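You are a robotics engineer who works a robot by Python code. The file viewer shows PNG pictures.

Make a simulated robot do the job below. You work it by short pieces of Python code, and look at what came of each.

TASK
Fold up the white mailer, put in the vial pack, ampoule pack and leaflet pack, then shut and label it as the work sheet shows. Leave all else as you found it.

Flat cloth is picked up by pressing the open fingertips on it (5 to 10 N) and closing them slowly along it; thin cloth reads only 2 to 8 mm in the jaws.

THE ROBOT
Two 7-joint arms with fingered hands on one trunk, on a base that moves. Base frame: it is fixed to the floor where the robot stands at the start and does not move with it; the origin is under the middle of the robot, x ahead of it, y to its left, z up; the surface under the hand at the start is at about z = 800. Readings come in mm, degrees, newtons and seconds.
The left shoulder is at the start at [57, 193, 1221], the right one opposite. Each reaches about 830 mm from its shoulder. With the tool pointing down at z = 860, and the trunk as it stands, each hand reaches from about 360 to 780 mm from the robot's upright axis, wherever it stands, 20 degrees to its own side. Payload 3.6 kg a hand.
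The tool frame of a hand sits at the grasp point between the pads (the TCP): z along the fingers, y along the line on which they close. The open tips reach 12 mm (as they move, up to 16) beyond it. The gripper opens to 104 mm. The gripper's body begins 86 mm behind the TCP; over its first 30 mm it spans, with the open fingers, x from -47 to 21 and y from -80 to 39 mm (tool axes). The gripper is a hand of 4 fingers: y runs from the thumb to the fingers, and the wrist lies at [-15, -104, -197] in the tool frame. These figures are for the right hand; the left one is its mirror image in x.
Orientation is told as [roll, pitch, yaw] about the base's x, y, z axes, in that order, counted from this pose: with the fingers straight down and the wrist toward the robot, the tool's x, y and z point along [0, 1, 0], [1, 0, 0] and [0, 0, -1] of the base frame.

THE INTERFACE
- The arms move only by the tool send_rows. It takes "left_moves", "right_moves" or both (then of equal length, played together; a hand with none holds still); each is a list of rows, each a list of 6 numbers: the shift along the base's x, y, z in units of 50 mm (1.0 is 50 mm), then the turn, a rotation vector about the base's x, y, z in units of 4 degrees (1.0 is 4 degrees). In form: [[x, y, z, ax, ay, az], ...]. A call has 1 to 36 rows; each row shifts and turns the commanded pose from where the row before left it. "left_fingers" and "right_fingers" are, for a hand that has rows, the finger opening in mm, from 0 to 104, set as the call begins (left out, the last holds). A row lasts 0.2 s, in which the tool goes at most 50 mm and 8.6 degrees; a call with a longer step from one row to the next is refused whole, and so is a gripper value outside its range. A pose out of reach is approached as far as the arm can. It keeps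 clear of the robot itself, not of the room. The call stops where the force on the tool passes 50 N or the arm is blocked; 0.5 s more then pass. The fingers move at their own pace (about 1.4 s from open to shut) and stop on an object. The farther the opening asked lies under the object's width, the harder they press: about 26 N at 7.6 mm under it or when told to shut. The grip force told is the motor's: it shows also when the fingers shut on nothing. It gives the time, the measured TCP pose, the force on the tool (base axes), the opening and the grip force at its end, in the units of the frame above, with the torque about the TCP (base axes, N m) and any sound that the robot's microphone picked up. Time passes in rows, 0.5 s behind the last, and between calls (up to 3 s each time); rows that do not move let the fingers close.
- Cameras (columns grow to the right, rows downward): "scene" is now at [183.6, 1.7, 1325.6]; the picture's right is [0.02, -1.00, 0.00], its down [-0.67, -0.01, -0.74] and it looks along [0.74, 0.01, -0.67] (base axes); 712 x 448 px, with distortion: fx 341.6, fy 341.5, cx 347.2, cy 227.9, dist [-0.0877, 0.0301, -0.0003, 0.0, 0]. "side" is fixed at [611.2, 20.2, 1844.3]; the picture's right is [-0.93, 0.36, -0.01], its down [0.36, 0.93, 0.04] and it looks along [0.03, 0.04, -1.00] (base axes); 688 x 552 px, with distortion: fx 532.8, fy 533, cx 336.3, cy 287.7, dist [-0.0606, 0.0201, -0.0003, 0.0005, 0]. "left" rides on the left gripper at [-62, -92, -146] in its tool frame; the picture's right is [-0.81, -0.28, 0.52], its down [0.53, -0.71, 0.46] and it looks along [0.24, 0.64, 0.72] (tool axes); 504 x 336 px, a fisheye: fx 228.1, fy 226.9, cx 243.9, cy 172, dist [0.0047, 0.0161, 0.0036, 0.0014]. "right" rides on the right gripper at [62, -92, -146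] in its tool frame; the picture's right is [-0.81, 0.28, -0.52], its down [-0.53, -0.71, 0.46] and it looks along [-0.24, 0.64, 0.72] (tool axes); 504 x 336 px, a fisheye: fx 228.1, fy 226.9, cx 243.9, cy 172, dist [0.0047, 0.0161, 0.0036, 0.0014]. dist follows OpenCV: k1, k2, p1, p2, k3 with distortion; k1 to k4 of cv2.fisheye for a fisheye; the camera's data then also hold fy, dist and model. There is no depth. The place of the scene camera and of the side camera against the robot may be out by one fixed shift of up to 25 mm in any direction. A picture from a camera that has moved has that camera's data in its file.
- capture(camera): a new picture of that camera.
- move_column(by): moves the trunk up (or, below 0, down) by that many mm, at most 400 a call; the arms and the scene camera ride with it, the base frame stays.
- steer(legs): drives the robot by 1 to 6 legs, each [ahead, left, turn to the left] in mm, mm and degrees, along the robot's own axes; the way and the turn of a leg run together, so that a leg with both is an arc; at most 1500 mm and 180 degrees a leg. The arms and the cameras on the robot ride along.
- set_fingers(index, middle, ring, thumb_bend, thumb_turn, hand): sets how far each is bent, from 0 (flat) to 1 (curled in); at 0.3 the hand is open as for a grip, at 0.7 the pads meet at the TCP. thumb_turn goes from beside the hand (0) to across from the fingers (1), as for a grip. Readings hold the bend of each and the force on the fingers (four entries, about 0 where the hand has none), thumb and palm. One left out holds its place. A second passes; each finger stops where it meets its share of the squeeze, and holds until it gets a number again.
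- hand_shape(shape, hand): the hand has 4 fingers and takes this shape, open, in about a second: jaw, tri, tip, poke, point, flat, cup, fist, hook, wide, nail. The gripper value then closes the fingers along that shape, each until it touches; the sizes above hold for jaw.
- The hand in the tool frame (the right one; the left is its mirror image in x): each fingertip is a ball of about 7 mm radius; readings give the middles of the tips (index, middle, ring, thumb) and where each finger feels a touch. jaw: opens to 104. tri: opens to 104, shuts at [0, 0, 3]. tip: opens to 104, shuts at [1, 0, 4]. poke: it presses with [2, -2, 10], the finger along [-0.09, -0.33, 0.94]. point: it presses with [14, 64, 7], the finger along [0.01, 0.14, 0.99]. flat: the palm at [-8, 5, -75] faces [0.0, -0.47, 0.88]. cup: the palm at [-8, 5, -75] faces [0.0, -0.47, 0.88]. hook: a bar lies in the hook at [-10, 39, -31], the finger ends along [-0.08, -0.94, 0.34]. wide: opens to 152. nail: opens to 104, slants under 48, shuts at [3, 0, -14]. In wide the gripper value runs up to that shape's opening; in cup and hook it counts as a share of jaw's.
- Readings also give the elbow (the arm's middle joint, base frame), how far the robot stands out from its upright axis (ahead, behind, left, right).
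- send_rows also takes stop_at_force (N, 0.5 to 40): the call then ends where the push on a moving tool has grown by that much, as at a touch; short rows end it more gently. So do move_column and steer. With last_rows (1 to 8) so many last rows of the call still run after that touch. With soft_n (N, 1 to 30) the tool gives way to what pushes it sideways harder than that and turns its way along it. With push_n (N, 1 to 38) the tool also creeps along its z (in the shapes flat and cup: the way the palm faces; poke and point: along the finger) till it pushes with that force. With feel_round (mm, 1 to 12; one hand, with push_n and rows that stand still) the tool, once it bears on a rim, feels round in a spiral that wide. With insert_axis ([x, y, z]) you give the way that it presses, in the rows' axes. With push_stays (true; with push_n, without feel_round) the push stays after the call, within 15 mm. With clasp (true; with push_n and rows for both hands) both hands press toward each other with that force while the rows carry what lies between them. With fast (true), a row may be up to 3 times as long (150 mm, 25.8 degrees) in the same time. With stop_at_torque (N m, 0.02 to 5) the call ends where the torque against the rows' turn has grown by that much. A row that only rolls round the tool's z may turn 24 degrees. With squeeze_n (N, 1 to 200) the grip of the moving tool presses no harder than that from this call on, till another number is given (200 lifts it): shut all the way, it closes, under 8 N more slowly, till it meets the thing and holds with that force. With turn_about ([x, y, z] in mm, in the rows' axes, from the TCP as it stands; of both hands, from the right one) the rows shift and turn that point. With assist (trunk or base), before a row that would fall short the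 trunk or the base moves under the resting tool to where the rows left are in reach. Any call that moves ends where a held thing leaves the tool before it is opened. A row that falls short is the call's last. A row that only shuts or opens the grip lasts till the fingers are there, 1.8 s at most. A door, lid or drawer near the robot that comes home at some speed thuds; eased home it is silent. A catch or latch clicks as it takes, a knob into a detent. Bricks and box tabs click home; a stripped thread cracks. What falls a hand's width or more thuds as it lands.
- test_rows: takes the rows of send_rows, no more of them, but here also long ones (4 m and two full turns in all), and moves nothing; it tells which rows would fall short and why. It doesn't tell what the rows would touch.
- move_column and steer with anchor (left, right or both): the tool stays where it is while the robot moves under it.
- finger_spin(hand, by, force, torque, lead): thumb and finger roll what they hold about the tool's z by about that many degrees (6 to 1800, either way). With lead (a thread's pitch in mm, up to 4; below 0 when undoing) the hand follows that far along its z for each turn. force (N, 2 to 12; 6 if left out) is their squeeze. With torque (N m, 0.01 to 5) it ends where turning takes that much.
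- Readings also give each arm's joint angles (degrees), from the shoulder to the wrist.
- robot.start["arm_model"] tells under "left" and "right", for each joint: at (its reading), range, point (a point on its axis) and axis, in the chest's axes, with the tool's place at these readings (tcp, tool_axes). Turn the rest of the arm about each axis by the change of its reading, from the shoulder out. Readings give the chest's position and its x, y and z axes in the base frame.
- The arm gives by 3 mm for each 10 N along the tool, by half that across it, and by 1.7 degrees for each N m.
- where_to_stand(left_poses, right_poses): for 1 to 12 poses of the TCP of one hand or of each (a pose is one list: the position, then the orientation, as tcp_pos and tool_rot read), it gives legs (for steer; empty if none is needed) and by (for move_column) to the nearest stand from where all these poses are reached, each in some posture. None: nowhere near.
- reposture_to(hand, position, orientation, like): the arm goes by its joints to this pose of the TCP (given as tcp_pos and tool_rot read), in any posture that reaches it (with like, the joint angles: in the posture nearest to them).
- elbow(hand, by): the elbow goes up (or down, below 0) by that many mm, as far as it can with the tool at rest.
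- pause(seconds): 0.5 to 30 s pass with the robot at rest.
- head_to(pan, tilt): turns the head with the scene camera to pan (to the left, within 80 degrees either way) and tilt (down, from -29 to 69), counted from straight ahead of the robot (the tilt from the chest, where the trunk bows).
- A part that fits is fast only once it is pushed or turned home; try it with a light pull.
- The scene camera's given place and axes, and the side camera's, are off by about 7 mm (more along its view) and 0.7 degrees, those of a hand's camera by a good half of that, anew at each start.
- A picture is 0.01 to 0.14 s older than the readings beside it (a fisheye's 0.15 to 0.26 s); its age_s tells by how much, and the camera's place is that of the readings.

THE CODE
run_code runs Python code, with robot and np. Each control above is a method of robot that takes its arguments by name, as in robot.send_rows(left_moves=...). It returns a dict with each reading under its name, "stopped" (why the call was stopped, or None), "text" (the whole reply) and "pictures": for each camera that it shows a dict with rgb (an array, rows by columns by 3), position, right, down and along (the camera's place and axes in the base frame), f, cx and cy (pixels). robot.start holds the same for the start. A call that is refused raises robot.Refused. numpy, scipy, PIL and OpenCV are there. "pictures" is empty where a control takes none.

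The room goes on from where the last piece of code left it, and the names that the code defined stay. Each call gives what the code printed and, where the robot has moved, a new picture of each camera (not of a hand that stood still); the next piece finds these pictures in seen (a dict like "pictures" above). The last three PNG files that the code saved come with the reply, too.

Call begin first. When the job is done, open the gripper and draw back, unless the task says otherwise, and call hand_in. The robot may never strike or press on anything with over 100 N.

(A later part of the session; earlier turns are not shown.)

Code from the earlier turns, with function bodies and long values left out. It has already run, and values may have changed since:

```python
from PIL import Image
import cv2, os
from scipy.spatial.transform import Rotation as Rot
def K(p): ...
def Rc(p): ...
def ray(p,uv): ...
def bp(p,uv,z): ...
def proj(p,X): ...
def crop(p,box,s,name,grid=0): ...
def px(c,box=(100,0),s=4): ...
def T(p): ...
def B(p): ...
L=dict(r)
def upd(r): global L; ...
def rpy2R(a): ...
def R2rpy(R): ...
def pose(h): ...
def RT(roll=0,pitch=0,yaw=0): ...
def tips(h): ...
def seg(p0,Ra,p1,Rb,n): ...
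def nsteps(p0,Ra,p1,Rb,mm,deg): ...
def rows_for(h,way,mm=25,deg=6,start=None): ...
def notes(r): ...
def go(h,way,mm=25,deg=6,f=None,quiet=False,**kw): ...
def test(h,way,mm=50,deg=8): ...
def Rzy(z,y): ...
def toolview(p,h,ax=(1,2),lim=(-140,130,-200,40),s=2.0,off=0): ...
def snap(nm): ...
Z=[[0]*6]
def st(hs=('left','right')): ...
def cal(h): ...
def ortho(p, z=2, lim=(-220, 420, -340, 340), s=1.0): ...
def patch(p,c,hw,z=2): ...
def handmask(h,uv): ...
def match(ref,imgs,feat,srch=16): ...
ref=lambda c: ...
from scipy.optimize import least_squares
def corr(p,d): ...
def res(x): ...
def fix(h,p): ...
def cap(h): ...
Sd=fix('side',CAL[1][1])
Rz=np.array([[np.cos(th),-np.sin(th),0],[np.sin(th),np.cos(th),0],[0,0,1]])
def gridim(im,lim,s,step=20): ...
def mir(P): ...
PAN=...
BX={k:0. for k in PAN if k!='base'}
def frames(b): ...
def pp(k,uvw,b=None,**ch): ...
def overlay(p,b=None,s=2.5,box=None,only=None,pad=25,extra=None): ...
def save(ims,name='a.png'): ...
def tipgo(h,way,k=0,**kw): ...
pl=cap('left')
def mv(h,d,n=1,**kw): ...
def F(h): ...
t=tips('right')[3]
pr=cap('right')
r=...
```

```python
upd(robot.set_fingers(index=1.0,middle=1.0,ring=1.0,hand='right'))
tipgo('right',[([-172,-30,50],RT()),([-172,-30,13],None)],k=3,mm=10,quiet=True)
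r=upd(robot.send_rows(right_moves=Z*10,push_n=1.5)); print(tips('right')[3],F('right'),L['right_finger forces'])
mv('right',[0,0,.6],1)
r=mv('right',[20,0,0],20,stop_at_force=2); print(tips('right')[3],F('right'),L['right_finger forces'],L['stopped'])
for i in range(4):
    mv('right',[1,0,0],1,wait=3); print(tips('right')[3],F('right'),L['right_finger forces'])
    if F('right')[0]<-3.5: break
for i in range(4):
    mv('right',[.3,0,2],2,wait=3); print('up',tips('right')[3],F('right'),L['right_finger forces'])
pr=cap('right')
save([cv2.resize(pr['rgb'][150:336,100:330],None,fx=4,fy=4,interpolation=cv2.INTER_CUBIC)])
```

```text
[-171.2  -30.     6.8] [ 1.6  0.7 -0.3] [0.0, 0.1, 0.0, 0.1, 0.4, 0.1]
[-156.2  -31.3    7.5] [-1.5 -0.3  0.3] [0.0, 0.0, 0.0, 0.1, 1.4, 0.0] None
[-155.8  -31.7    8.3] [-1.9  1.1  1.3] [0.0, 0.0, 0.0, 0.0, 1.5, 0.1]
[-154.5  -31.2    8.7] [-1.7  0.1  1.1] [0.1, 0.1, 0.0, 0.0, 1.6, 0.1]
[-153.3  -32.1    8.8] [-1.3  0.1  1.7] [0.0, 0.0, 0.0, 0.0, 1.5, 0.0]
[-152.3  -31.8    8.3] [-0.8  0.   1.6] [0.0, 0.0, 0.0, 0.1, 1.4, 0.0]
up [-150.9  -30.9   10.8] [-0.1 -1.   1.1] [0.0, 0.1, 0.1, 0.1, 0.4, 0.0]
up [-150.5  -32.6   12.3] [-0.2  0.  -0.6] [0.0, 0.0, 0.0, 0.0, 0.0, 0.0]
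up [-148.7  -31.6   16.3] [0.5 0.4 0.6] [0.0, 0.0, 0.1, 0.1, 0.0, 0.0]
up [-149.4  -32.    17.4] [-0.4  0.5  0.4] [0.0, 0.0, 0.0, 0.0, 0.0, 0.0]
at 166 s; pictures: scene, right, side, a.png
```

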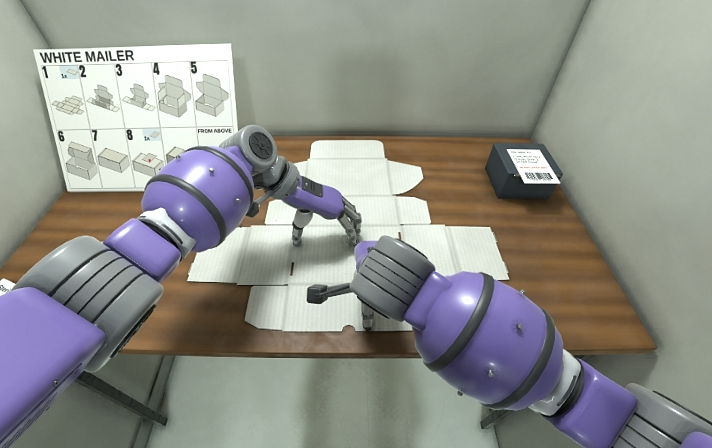

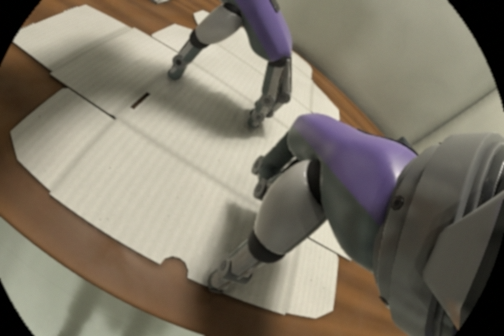

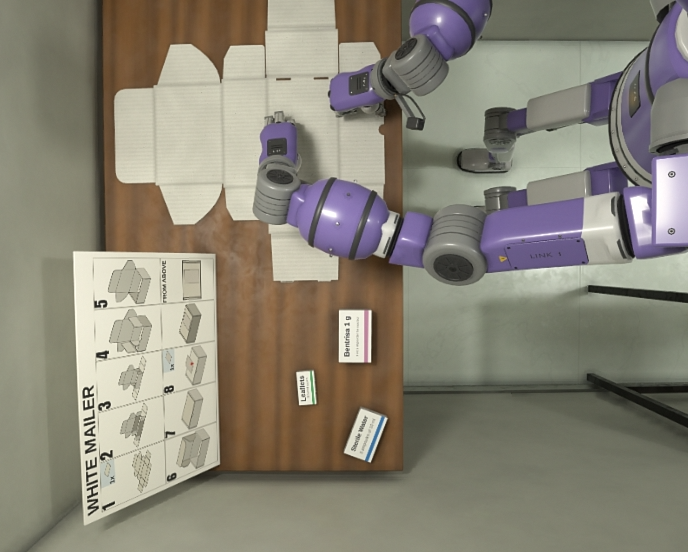

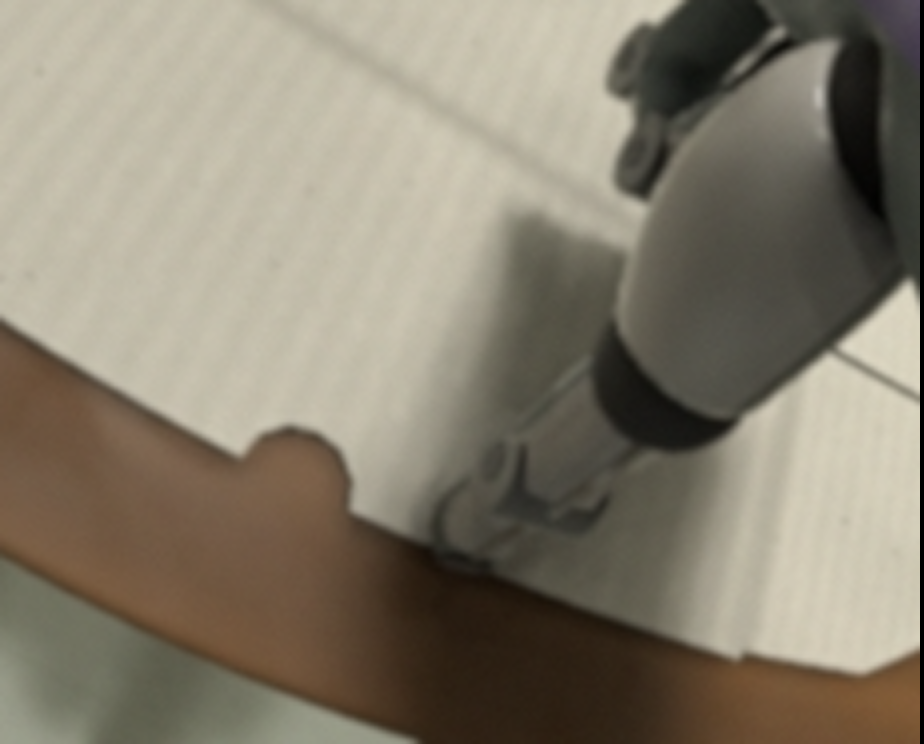

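```python
print(T(bp(Sd,[(430,41),(430,392),(560,392)],0)))
mv('right',[0,0,50],2); go('right',[([-130,-170,110],RT())],quiet=True)
def inpoly(P_,poly):
    poly=np.array(poly,float); x,y=P_[:,0],P_[:,1]; c=np.zeros(len(x),bool)
    for i in range(len(poly)):
        a,b=poly[i],poly[i-1]
        if a[1]!=b[1]: c^=((a[1]>y)!=(b[1]>y))&(x<(b[0]-a[0])*(y-a[1])/(b[1]-a[1])+a[0])
    return c
EDG=[]
for k,(par,poly,hp,ax) in PAN.items():
    if k in('base','rL','rR'): continue
    poly=np.array(poly,float)
    for i in range(len(poly)):
        a,b=poly[i-1],poly[i]; l=np.linalg.norm(b-a)
        for t in (np.arange(int(max(1,l//7)))+.5)/int(max(1,l//7)): EDG.append((k,a+(b-a)*t,(b-a)/l))
def epts(b):
    Fr=frames(b); X=np.array([Fr[k][0][:,:2]@p+Fr[k][1] for k,p,d in EDG]); D=np.array([Fr[k][0][:,:2]@d for k,p,d in EDG]); return X,D,Fr
EK=np.array([e[0] for e in EDG])
from scipy.ndimage import map_coordinates
def visible(X,Fr,c):
    vis=np.ones(len(X),bool)
    for k in PAN:
        R,t=Fr[k]; a=(X-t)@R; o=(c-t)@R; s_=a[:,2]/(a[:,2]-o[2]+1e-9); q=a+(o-a)*s_[:,None]
        vis&=~((s_>0)&(s_<1)&(np.abs(a[:,2])>2.5)&inpoly(q,PAN[k][1]))
    return vis
def fit(ps,keys,b=None,srch=(8,5,3,2),prior=None,verbose=True):
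    b=dict(b or BX); b0=dict(b)
    G=[cv2.GaussianBlur(p['rgb'].astype(np.float32)[...,2],(0,0),.7) for p in ps]
    for w in srch:
        X,D,Fr=epts(b); ob=[]
        for p,g in zip(ps,G):
            uv=proj(p,B(X)); n=proj(p,B(X+D))-uv; ln=np.linalg.norm(n,axis=1); n=np.c_[-n[:,1],n[:,0]]/(ln[:,None]+1e-9)
            ok=visible(X,Fr,T(p['position']))&(uv[:,0]>3)&(uv[:,1]>3)&(uv[:,0]<g.shape[1]-3)&(uv[:,1]<g.shape[0]-3)&(ln>.15)
            s_=np.arange(-w-1.5,w+1.6,.25); S=uv[:,None]+n[:,None]*s_[None,:,None]
            I=map_coordinates(g,[S[...,1],S[...,0]],order=1,mode='nearest')
            gr=np.abs(I[:,8:]-I[:,:-8])*(np.maximum(I[:,8:],I[:,:-8])>115); sc=s_[4:-4]
            j=(gr*np.exp(-(sc/(1.5*w))**2)).argmax(1); m=gr[np.arange(len(j)),j]
            ok&=(m>10)&(j>0)&(j<len(sc)-1)
            ob.append((ok,uv+n*sc[j][:,None],n,np.sqrt(np.minimum(m,60)/60)))
        def rs(x):
            X,_,_=epts({**b,**dict(zip(keys,x))})
            return np.concatenate([((proj(p,B(X))-q)*n).sum(1)[ok]*wt[ok] for p,(ok,q,n,wt) in zip(ps,ob)]+[(x-[b0[k] for k in keys])/(prior or 15)])
        s=least_squares(rs,[b[k] for k in keys],loss='cauchy',f_scale=max(.5,w/5),max_nfev=12); b.update(zip(keys,map(float,s.x)))
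    if verbose: print({k:round(b[k],1) for k in keys},'n',len(s.fun),'med',round(float(np.median(np.abs(s.fun))),2))
    return b
BX=fit([cap('side'),cap('scene')],['u','v','yaw'])
r=upd(robot.send_rows(left_moves=Z*6,push_n=7)); st('left')
r=mv('left',[-30,0,0],10,push_n=7); st('left')
ps=[cap('side'),cap('scene')]
BX['u']-=29; BX=fit(ps,['u','v','yaw'])
save([overlay(p,s=2) for p in ps])
```

```text
[[-382.9 -507.3 -800. ]
 [-378.5  707.8 -800. ]
 [-838.5  713.8 -800. ]]
{'u': 2.0, 'v': 1.5, 'yaw': 0.4} n 1369 med 0.41
left p [25.7 45.2 13.5] rpy [  0.    0.  -84.8] F [-0.7  2.   8.2] w 88.1 ff [3.2, 1.9, 0.0, 0.1, 3.4, 0.1] j [76, 10, -41, 46, 72, -73, -71] elb [-240.  233.  248.] out [302.0, 488.0]
left p [-1.8 44.5 13.2] rpy [  0.2  -0.6 -84.7] F [ 3.1 -0.2  6.2] w 90.2 ff [0.0, 5.1, 0.0, 0.0, 0.9, 0.0] j [69, 15, -41, 60, 70, -73, -64] elb [-268.  260.  223.] out [329.0, 488.0]
{'u': -0.2, 'v': 1.5, 'yaw': 0.4} n 1400 med 0.42
at 173 s; pictures: scene, right, left, side, a.png
```

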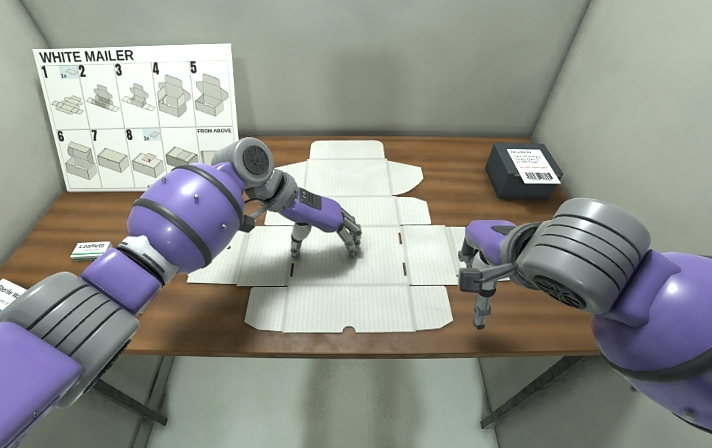

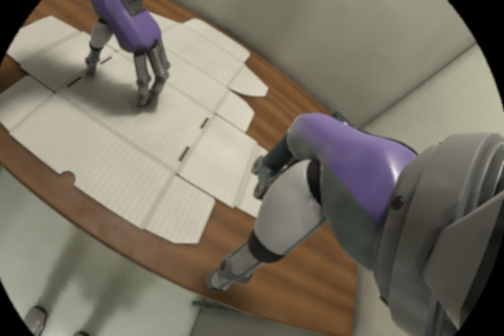

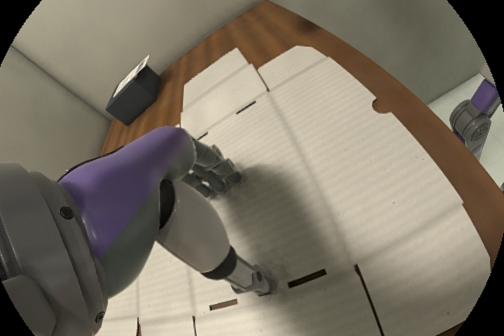

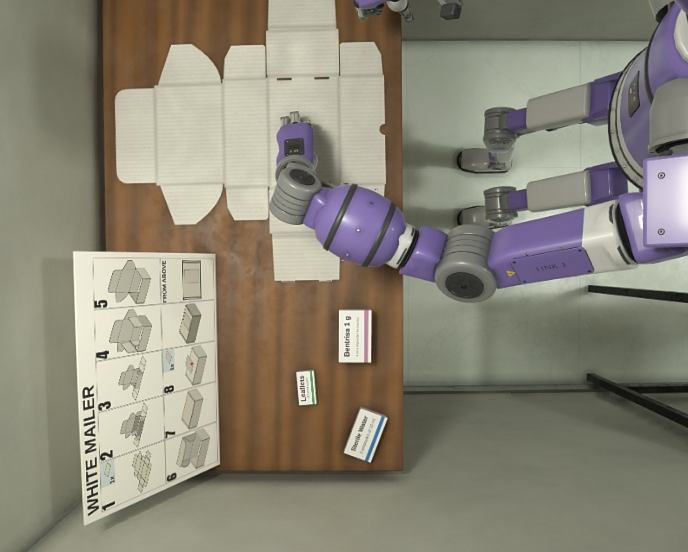

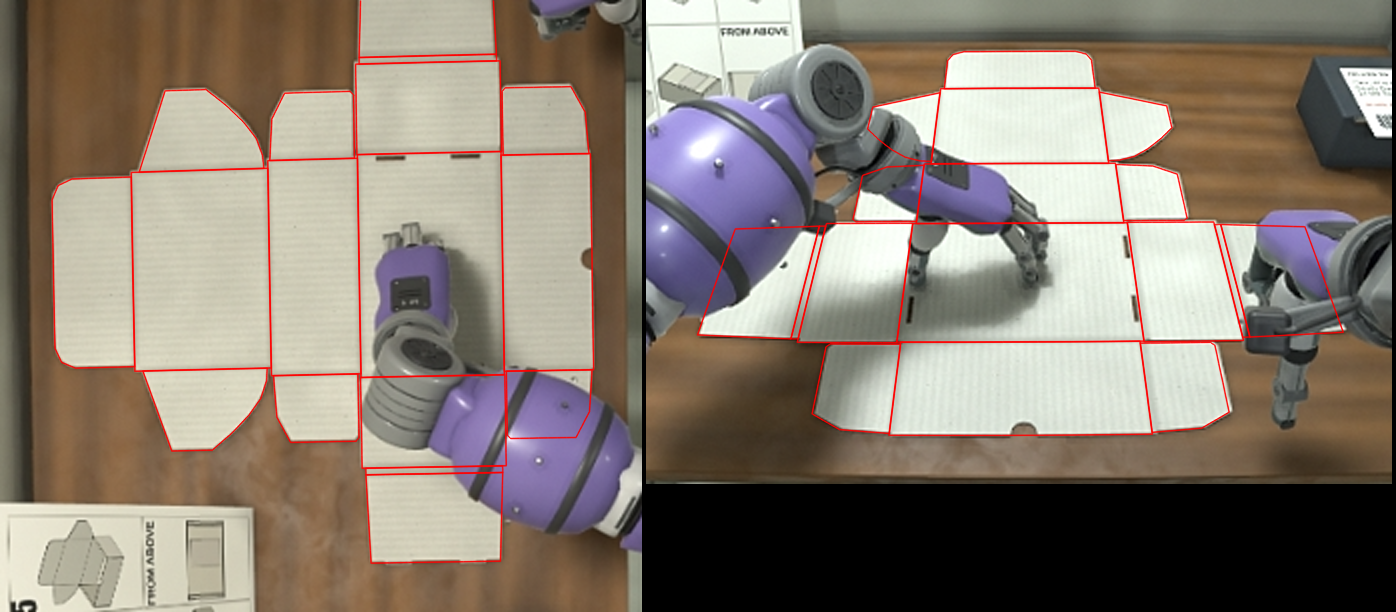

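```python
def go2(wl,wr,mm=25,deg=6,fl=None,fr=None,quiet=False,tip=None,**kw):
    cur={'left':pose('left'),'right':pose('right')}; rows={'left':[],'right':[]}
    for a,b in zip(wl,wr):
        tg={}
        for h,(q,Q) in (('left',a),('right',b)):
            Q=cur[h][1] if Q is None else Q
            q=cur[h][0] if q is None else np.array(q,float)-(Q@np.array(L[h+'_fingertips'][tip]) if tip is not None else 0)
            tg[h]=(q,Q)
        n=max(nsteps(*cur[h],*tg[h],mm,deg) for h in tg)
        for h in tg: rows[h]+=seg(*cur[h],*tg[h],n)
        cur=tg
    for i in range(0,len(rows['left']),36):
        a={h+'_moves':rows[h][i:i+36] for h in rows}
        if fl is not None: a['left_fingers']=fl
        if fr is not None: a['right_fingers']=fr
        r=upd(robot.send_rows(**a,**kw)); notes(r)
        if r['stopped']: break
    if not quiet: st()
    return r
def mv2(dl,dr,n=1,wait=0,**kw):
    f=lambda d:[list(map(float,[*(Rz@np.array(d,float))/n/50,0,0,0]))]*n+Z*wait
    r=upd(robot.send_rows(left_moves=f(dl),right_moves=f(dr),**kw)); notes(r); return r
def shape(h,s_,wait=0):
    upd(robot.hand_shape(shape=s_,hand=h))
    if wait: upd(robot.pause(seconds=wait))
mv('left',[0,0,60],3)
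r=upd(robot.steer(legs=[[0,35,0]])); notes(r); print(T([*r['robot x, y, heading'][:2],800]),r['robot x, y, heading'])
shape('left','poke'); shape('right','poke',1)
go2([([86,190,70],RT()),([86,190,16],None)],[([86,-187,70],RT()),([86,-187,16],None)],tip=0)
mv2([0,0,0],[0,0,0],12,push_n=2.5); st(); print(tips('left')[0],tips('right')[0])
```

```text
[-561.8   41.3    0. ] [68.1, -9.8, -21.2]
left p [ 85.6 191.1  18.1] rpy [-0.2  0.1 -0.3] F [-1.   0.3 -0.3] w 0.2 ff [0.0, 0.1, 0.1, 0.0, 0.0, 0.1] j [62, 16, -32, 70, 16, -64, 25] elb [-291.  303.  203.] out [335.0, 405.0]
right p [  85.  -188.2   17.4] rpy [ 0.3  0.  -0. ] F [-0.4  0.5  0. ] w 0.1 ff [0.1, 0.1, 0.0, 0.0, 0.0, 0.0] j [65, 29, -40, 70, 30, -58, 25] elb [-298. -288.  229.] out [335.0, 405.0]
left p [ 82.7 192.5  10.7] rpy [-0.3 -0.1 -0.2] F [-0.5 -0.6  2.6] w 0.2 ff [4.1, 0.1, 0.0, 0.0, 0.1, 0.0] j [61, 16, -32, 70, 16, -63, 25] elb [-294.  304.  194.] out [336.0, 405.0]
right p [  81.9 -187.6   10.8] rpy [ 0.3 -0.1 -0. ] F [0.1 0.5 2.6] w 0.1 ff [3.1, 0.1, 0.0, 0.0, 0.0, 0.0] j [64, 29, -40, 69, 30, -57, 25] elb [-298. -286.  224.] out [336.0, 405.0]
[ 82.7 189.8   6.7] [  82.5 -185.8    7.8]
at 187 s; pictures: scene, right, left, side
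```

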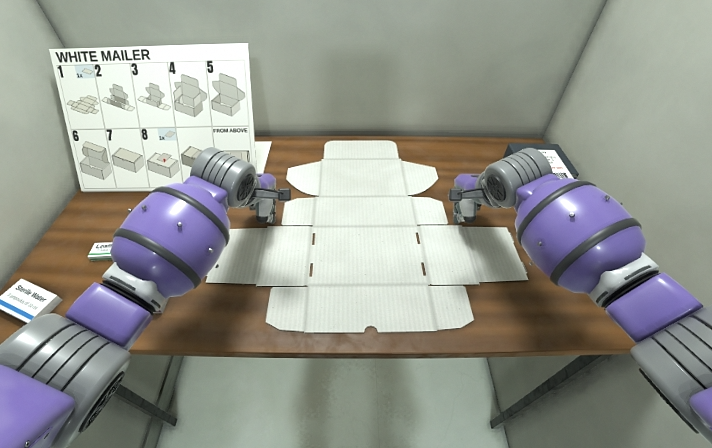

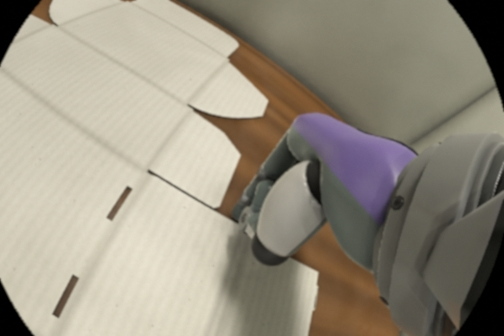

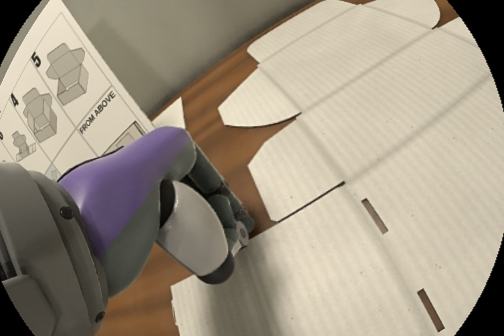

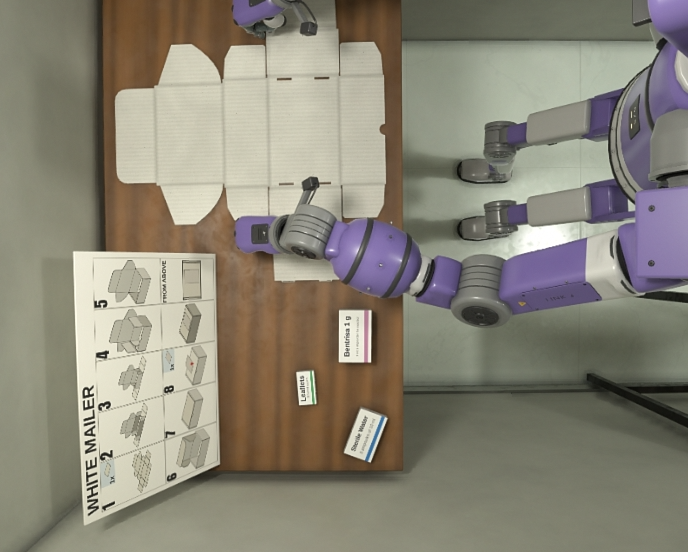

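```python
def look(keys=('u','v','yaw'),cams=('side','scene'),show=True,s=2,name='a.png',**kw):
    global BX,ps
    ps=[cap(c) for c in cams]
    if keys: BX=fit(ps,list(keys),**kw)
    if show: save([overlay(p,s=s) for p in ps],name)
mv2([-37,0,0],[-37,0,0],12,push_n=2.5); print(tips('left')[0],tips('right')[0],F('left'),F('right'))
BX['u']=tips('left')[0][0]-76; look(show=False)
if BX['u']<-20:
    d=-142-BX['u']
    mv2([d,0,0],[d,0,0],30,push_n=2.5); print(tips('left')[0],tips('right')[0],F('left'),F('right'))
    BX['u']=-142; look()
st()
```

```text
[ 44.1 189.2   6.5] [  45.5 -186.1    9.4] [ 1.  -0.1  2.9] [ 1.  -0.1  2.3]
{'u': -26.6, 'v': -0.7, 'yaw': 1.1} n 1466 med 0.48
[-69.6 191.4   9.4] [ -66.6 -187.1   10.1] [-0.3 -0.2  0.8] [ 1.3 -0.6  4.5]
{'u': -132.5, 'v': -1.9, 'yaw': 2.0} n 1429 med 0.49
left p [-70.1 193.2  12.4] rpy [-0.2  0.  -0.2] F [-0.3 -0.2  0.8] w 0.2 ff [0.5, 0.0, 0.0, 0.1, 0.0, 0.1] j [37, 27, -29, 110, 10, -77, 35] elb [-411.  364.  149.] out [393.0, 485.0]
right p [ -69.8 -188.6   14.2] rpy [ 0.2 -0.1 -0.1] F [ 1.3 -0.6  4.5] w 0.1 ff [3.8, 0.1, 0.1, 0.1, 0.0, 0.0] j [39, 46, -34, 110, 23, -66, 42] elb [-416. -364.  205.] out [393.0, 485.0]
at 197 s; pictures: scene, right, left, side, a.png
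```

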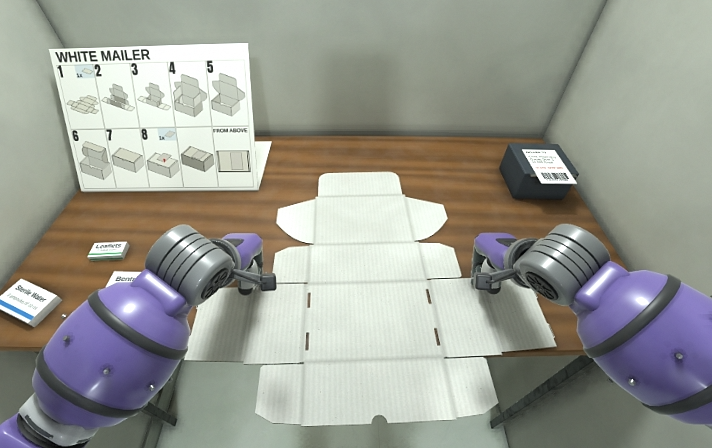

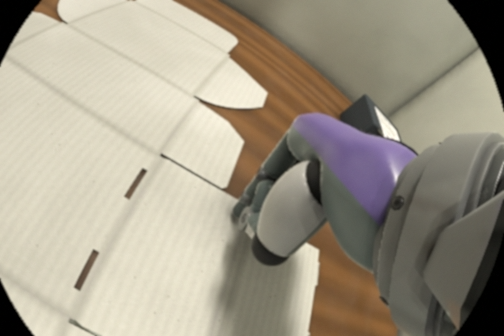

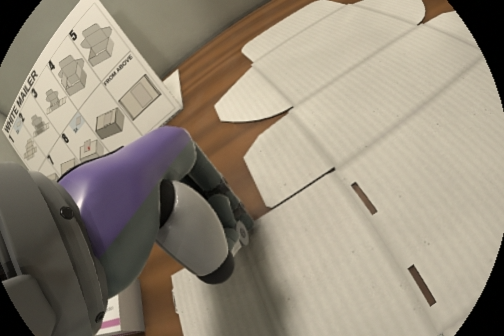

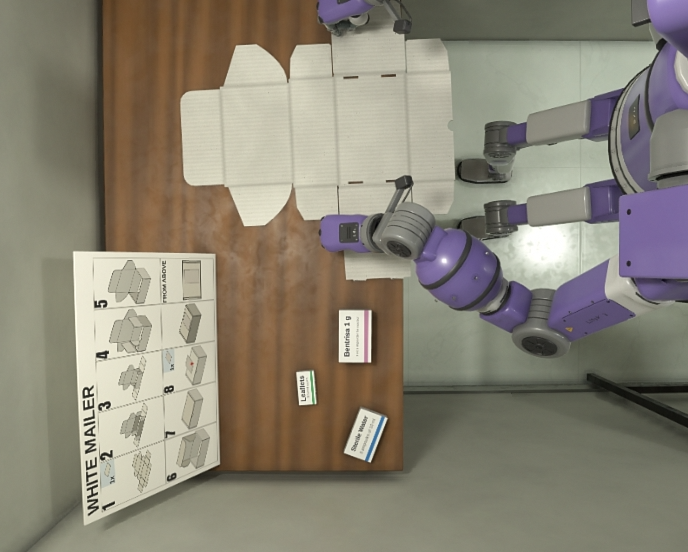

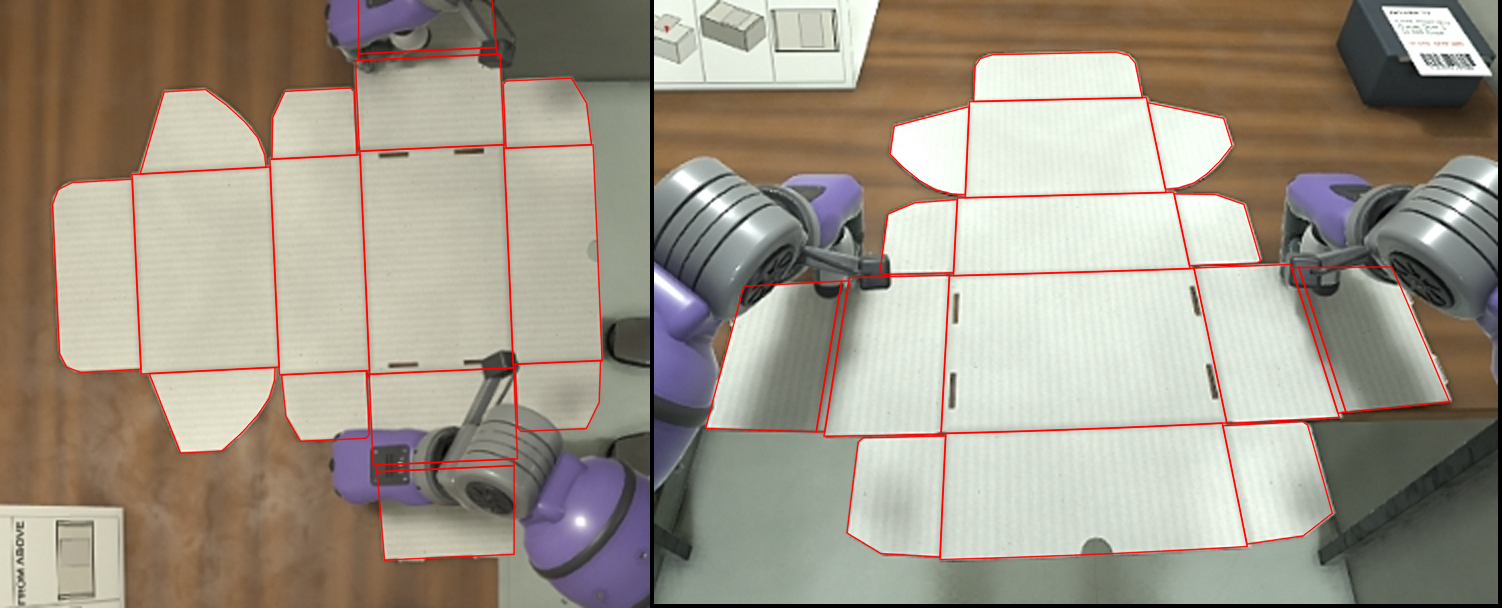

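```python
mv2([0,0,70],[0,20,90],3)
r=upd(robot.steer(legs=[[-110,0,0]])); notes(r); print(T([*r['robot x, y, heading'][:2],800]),r['robot x, y, heading'])
def setf(h,n=3,**kw):
    for i in range(n):
        r=upd(robot.set_fingers(hand=h,**kw)); notes(r)
        idx={'index':0,'middle':1,'ring':2}
        if all(abs(L[h+'_bend'][idx[k]]-v)<.04 for k,v in kw.items() if k in idx): break
    upd(robot.pause(seconds=.5)); print(h,L[h+'_bend'],L[h+'_fingertips'])
shape('right','point',1); setf('right',index=0.0)
shape('left','jaw'); go('left',[([-105,45,60],RT(yaw=-85))],f=90,quiet=True); go('left',[([-105,45,17],None)],mm=10,quiet=True)
r=upd(robot.send_rows(left_moves=Z*10,push_n=14,push_stays=True)); notes(r); st(); print(tips('left'))
look(show=False)
t0=np.array(L['right_fingertips'][0])
for Q in (RT(pitch=-20,yaw=30),RT(pitch=-20,yaw=50)):
    test('right',[(np.array([-320,-60,80])-Q@t0,Q),(np.array([-320,-60,-20])-Q@t0,Q),(np.array([-275,-40,-15])-Q@t0,Q),(np.array([-260,-40,50])-Q@t0,Q),(np.array([-170,-40,70])-Q@t0,Q)])
```

```text
[-669.5   40.1    0. ] [-32.8, 28.0, -20.9]
right [0.0, 1.0, 1.0, 0.98, 0.87] [[12.5, 95.5, -25.3], [-9.2, -7.1, -56.7], [-25.0, -10.0, -63.2], [17.4, 31.1, -27.6]]
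left p [-106.9   43.9   14.1] rpy [  0.3  -1.1 -85.2] F [-2.3  1.4 12.6] w 91.4 ff [0.1, 8.9, 0.0, 0.0, 4.4, 0.0] j [71, 9, -42, 54, 69, -72, -65] elb [-366.  263.  226.] out [300.0, 485.0]
right p [-180.8 -168.6  103.6] rpy [ 0.2  0.  -0.1] F [ 0.3 -0.2 -1.2] w 50.8 ff [0.0, 0.0, 0.1, 0.0, 0.0, 0.0] j [47, 46, -31, 120, 29, -82, 43] elb [-498. -365.  222.] out [300.0, 485.0]
[[-108.1   -9.    11.3]
 [ -91.5   -7.1   11.2]
 [ -74.7   -7.1   15.1]
 [-111.4   97.     9.9]]
{'u': -132.6, 'v': -2.8, 'yaw': 2.2} n 1433 med 0.49
every row is in reach
right fingertips at the last pose, as now bent (base frame): [[406.0, -228.0, 869.0], [303.0, -266.0, 864.0], [300.0, -282.0, 869.0], [344.0, -233.0, 849.0]]
every row is in reach
right fingertips at the last pose, as now bent (base frame): [[406.0, -228.0, 869.0], [322.0, -298.0, 864.0], [325.0, -315.0, 869.0], [350.0, -253.0, 849.0]]
at 212 s; pictures: scene, right, left, side
```

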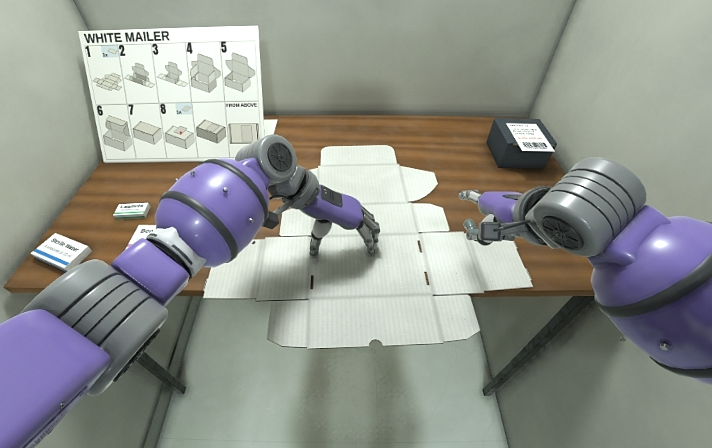

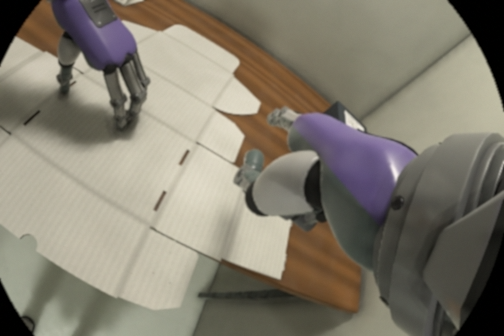

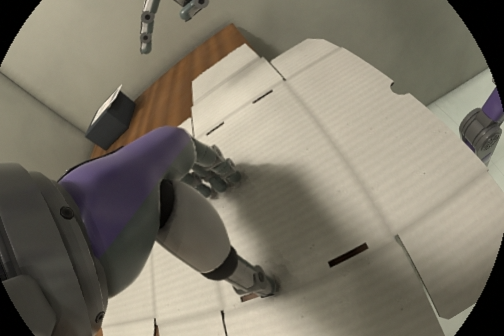

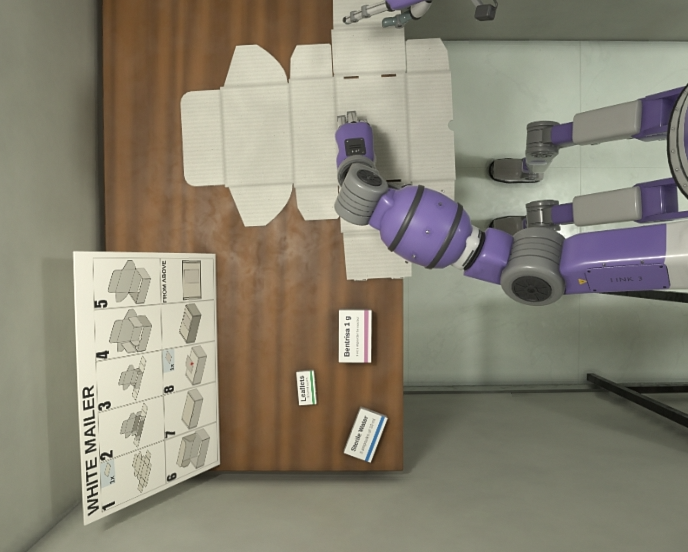

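```python
Q=RT(pitch=-20,yaw=25)
tipgo('right',[([-320,-80,90],Q)])
tipgo('right',[([-318,-45,-18],Q),([-277,-45,-18],Q)],mm=15)
def arc(k,loc,a0,a1,step=6,**ch):
    n=max(1,int(np.ceil(abs(a1-a0)/step))); return [(pp(k,loc,**{**ch,k:a}),None) for a in np.linspace(a0,a1,n+1)[1:]]
loc=[-143,-35,-9]
for a0,a1 in [(-6,6),(6,18),(18,34),(34,50)]:
    tipgo('right',arc('F',loc,a0,a1,4),quiet=True); print(a1,tips('right')[0],F('right'),L['right_finger forces'][0],F('left'))
BX['F']=50; look(('u','v','yaw','F'),cams=('side','scene','left'))
```

```text
right p [-386.8 -125.7   34. ] rpy [ -0.2 -20.1  25. ] F [-0.1  0.3  0.4] w 50.8 ff [0.0, 0.0, 0.0, 0.1, 0.0, 0.0] j [-21, 60, -17, 141, -26, -31, 60] elb [-705. -418.  285.] out [300.0, 534.0]
right p [-345.6  -90.9  -75.5] rpy [ -0.1 -20.   25. ] F [-0.1 -0.  -0.1] w 50.8 ff [0.1, 0.0, 0.1, 0.1, 0.1, 0.1] j [0, 43, -34, 116, -28, -23, 55] elb [-681. -352.  192.] out [298.0, 471.0]
6 [-273.1  -41.4   -0.3] [-1.   0.1 -0.8] 1.2 [-0.1  0.2 14.2]
18 [-272.9  -44.3   14.7] [-1.7 -0.  -1.8] 2.8 [-0.9  0.1 15.1]
34 [-267.9  -43.4   32.6] [-0.6  0.4 -3.2] 3.2 [ 1.3 -1.1 15.4]
50 [-256.3  -43.    51.2] [-2.8 -1.9 -2.5] 3.9 [ 1.2 -0.2 14.7]
{'u': -131.5, 'v': -4.0, 'yaw': 2.7, 'F': 49.1} n 1520 med 0.48
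at 223 s; pictures: scene, right, side
```

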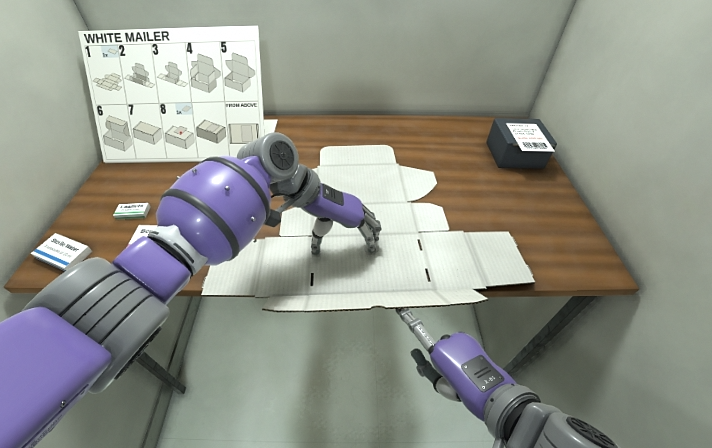

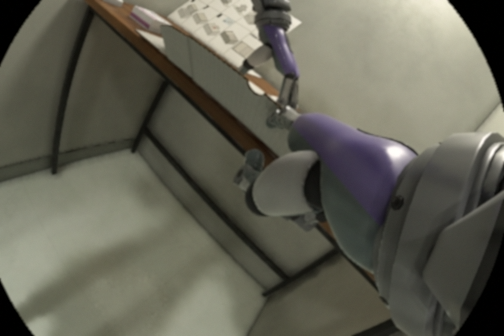

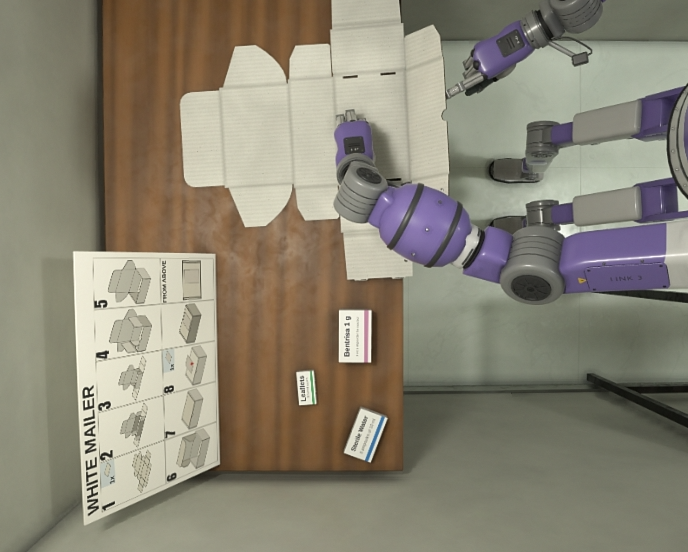

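```python
def save(ims,name='a.png',mx=1500):
    H=max(i.shape[0] for i in ims); a=np.hstack([np.pad(i,((0,H-i.shape[0]),(0,4),(0,0))) for i in ims])
    if a.shape[1]>mx: a=cv2.resize(a,None,fx=mx/a.shape[1],fy=mx/a.shape[1],interpolation=cv2.INTER_AREA)
    Image.fromarray(a).save(name)
for a0,a1 in [(50,42),(42,34),(34,26),(26,18),(18,10)]:
    tipgo('right',arc('F',loc,a0,a1,4),quiet=True); print(a1,tips('right')[0],F('right'),L['right_finger forces'][0],F('left'))
    if L['right_finger forces'][0]<.25: break
BX['F']=a1+3; look(('u','v','yaw','F'),cams=('side','scene'))
```

```text
42 [-257.7  -45.5   44.8] [-2.6  1.9 -2.6] 3.5 [ 1.7 -1.2 12.9]
34 [-267.7  -41.3   39. ] [-1.2 -0.6 -2. ] 2.5 [ 1.3  0.8 13.6]
26 [-272.4  -42.2   25.3] [ 0.2 -0.7 -1.4] 1.2 [ 0.8 -0.7 14.1]
18 [-267.9  -44.9   26.5] [-0.5 -0.4 -1.4] 1.1 [ 0.9 -0.1 13. ]
10 [-271.1  -54.2   -3.7] [ 0.2  0.7 -0.4] 0.0 [ 0.8 -0.5 13.7]
{'u': -131.2, 'v': -3.6, 'yaw': 2.8, 'F': 19.9} n 1431 med 0.48
at 228 s; pictures: scene, right, left, side, a.png
```

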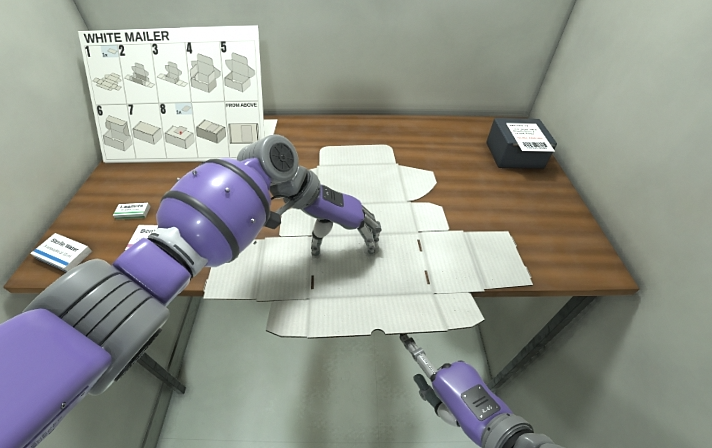

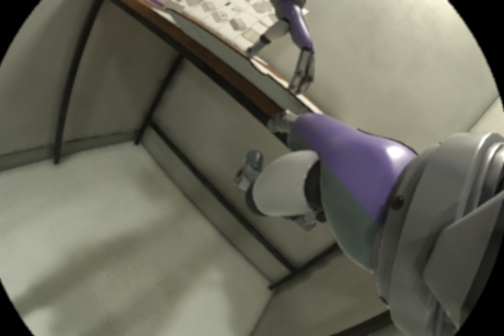

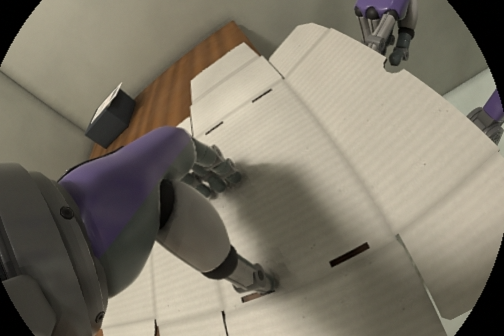

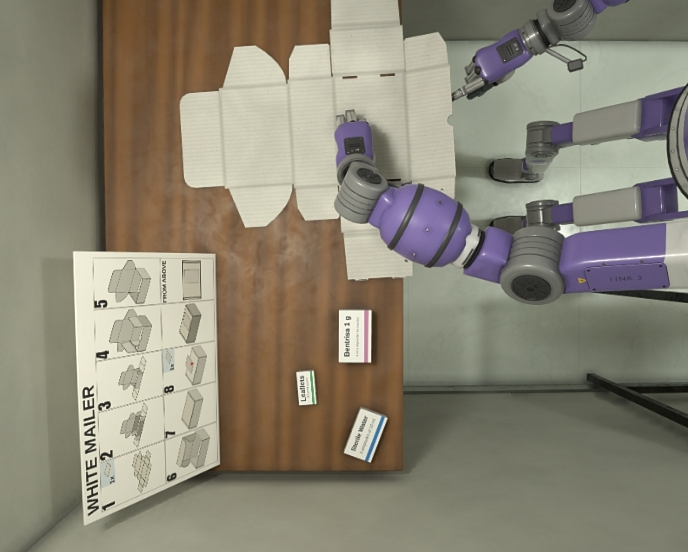

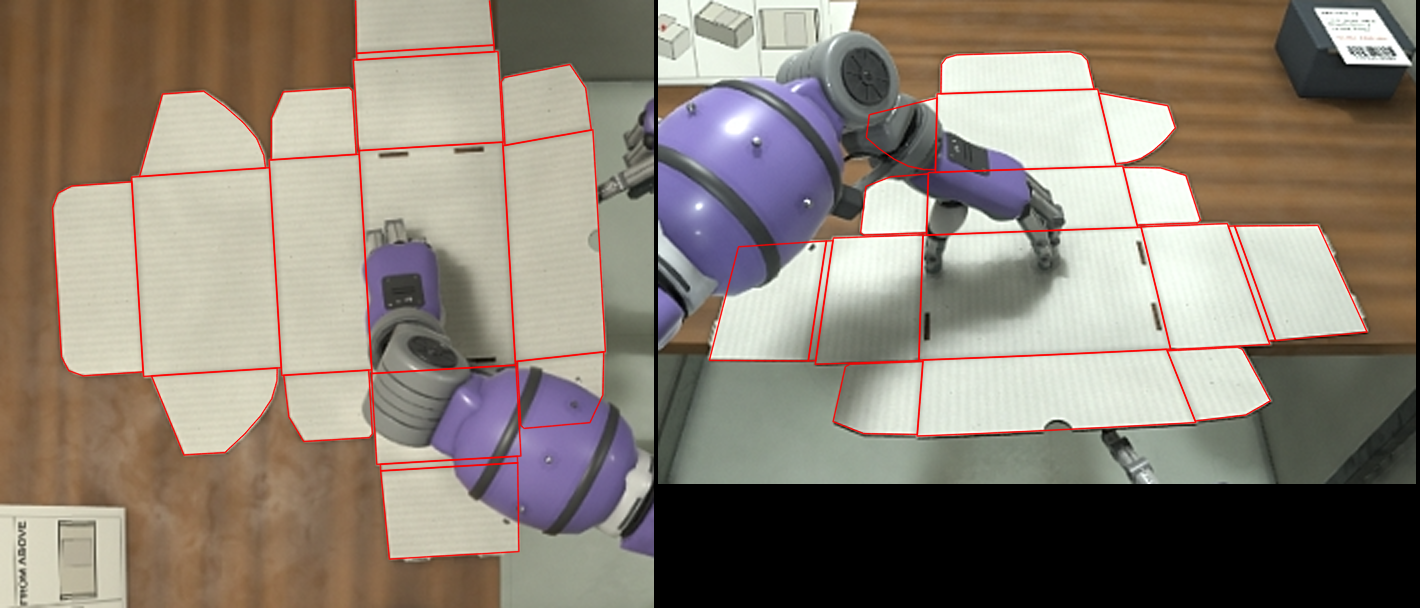

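```python
TIP={'right':np.array([12.5,95.5,-25.3])}
def tg(h,way,**kw):
    t=TIP[h]; R=pose(h)[1]; w=[]
    for q,Q in way:
        R=R if Q is None else Q; w.append((np.array(q,float)-R@t,R))
    return go(h,w,**kw)
def bl(p,b=None): return pp('base',p,b)
mv('left',[0,0,30],2)
go('left',[(bl([108,85,40]),RT(yaw=-80)),(bl([108,85,15]),None)],quiet=True)
r=upd(robot.send_rows(left_moves=Z*10,push_n=15,push_stays=True)); notes(r); st('left'); print(tips('left'))
b0={**BX,'u':0,'v':0,'yaw':0,'z':0}
P0=pp('F',[-112,-25,-9],b0)
def about(P,a):
    h=np.array([70,0,0.]); return h+Rot.from_euler('y',a,degrees=True).apply(P-h)
Q=RT(pitch=-20,yaw=25)
tg('right',[(bl(about(P0,-4)),Q)],mm=8)
for a0,a1 in [(-4,12),(12,28),(28,42)]:
    tg('right',[(bl(about(P0,a)),Q) for a in np.linspace(a0,a1,9)[1:]],quiet=True); print(a1,tips('right')[0],F('right'),L['right_finger forces'][0],F('left'))
```

```text
left p [-38.2  80.6  33.7] rpy [  0.3   0.  -80.6] F [-0.2 -0.2  0.2] w 92.5 ff [0.0, 0.0, 0.0, 0.0, 0.0, 0.1] j [90, -1, -37, 14, 72, -69, -83] elb [-318.  215.  317.] out [260.0, 486.0]
[[-34.8  26.8  29.8]
 [-19.4  30.9  31.2]
 [ -2.1  32.4  33.6]
 [-47.1 132.4  31.6]]
right p [-311.8  -80.3  -62. ] rpy [  0.2 -19.8  25. ] F [-0.7 -0.1 -0.3] w 50.7 ff [0.1, 0.0, 0.1, 0.0, 0.1, 0.0] j [8, 44, -38, 116, -20, -28, 52] elb [-650. -355.  185.] out [260.0, 474.0]
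12 [-235.2  -34.3   50.4] [-0.3 -0.4 -0.3] 0.5 [-0.   1.2 -0.3]
28 [-214.6  -35.3   95.7] [-0.9 -0.8 -1.2] 1.4 [ 0.2 -1.4  1. ]
42 [-191.1  -31.5  131. ] [-1.3 -1.  -1.2] 1.6 [ 1.6 -0.9  2.4]
at 240 s; pictures: scene, right, left, side
```

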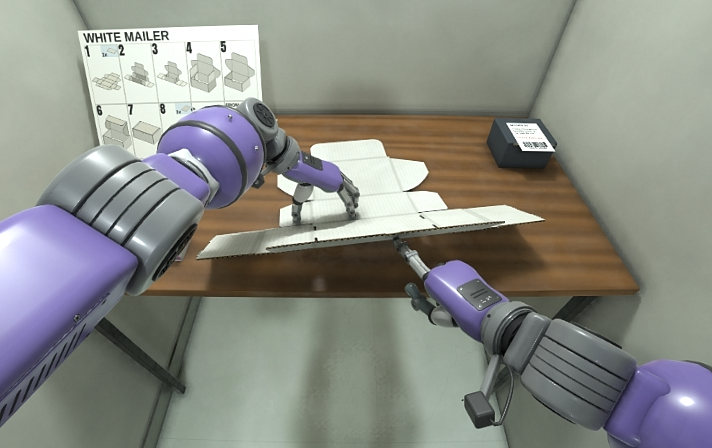

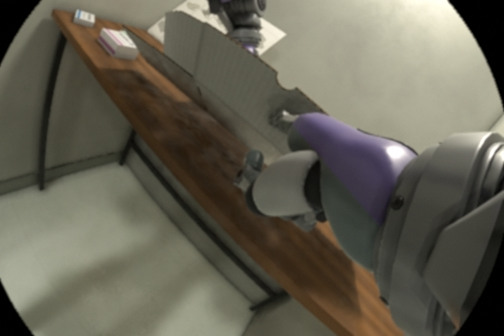

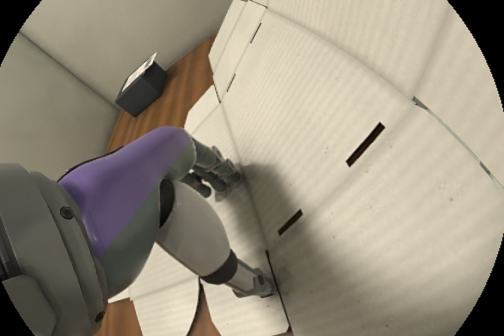

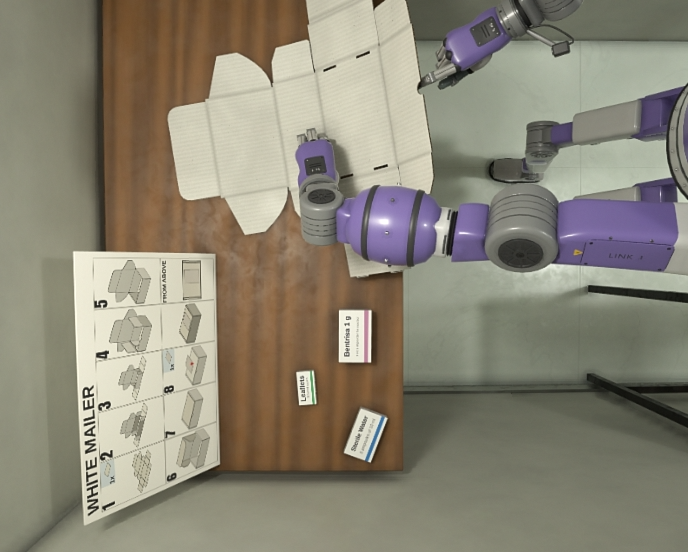

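```python
print(r['text'][-600:])
tg('right',[(bl(about(P0,a))+[0,0,0],Q) for a in np.linspace(42,-6,20)[1:]])
mv('right',[-50,0,-10],4)
mv('left',[-40,0,40],3)
BX['yaw']=10; BX['u']=-115; look(('u','v','yaw'),srch=(16,12,8,5,3),show=False); look(('u','v','yaw','F','B'))
```

```text
t_finger forces: [0.0, 0.1, 0.0, 0.0, 0.1, 0.0]
right_fingertips: [[11.9, 96.1, -24.1], [-9.2, -7.1, -56.7], [-25.0, -10.0, -63.2], [17.4, 31.1, -27.6]]
right_joint angles: [0.1, 46.4, -33.2, 119.1, -24.7, -24.4, 54.9]
right_elbow: [-189.0, -347.6, 1003.2]
left joints allow a turn about the tool's z of: [0.0, 0.0]
trunk travel left (down, up): [-449.0, 87.0]
robot x, y, heading: [-33.2, 28.2, -20.9]
stands out: [679.0, 260.0, 260.0, 486.0]
chest position: [3.8, 14.6, 1227.8]
chest axes: [[0.8578, -0.329, -0.3949], [0.3581, 0.9337, 0.0001], [0.3687, -0.1415, 0.9187]]
head pan, tilt: [0.0, 48.0]
right p [-311.1  -79.6  -69.8] rpy [  0.1 -19.7  25.1] F [ 0.7 -0.1  0.7] w 51.0 ff [0.1, 0.0, 0.1, 0.0, 0.1, 0.0] j [8, 43, -38, 115, -20, -26, 50] elb [-653. -350.  184.] out [260.0, 469.0]
{'u': -77.2, 'v': -1.6, 'yaw': 9.9} n 1484 med 0.56
{'u': -77.1, 'v': -1.6, 'yaw': 9.9, 'F': 19.1, 'B': 0.4} n 1460 med 0.46
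at 247 s; pictures: scene, right, left, side, a.png
```

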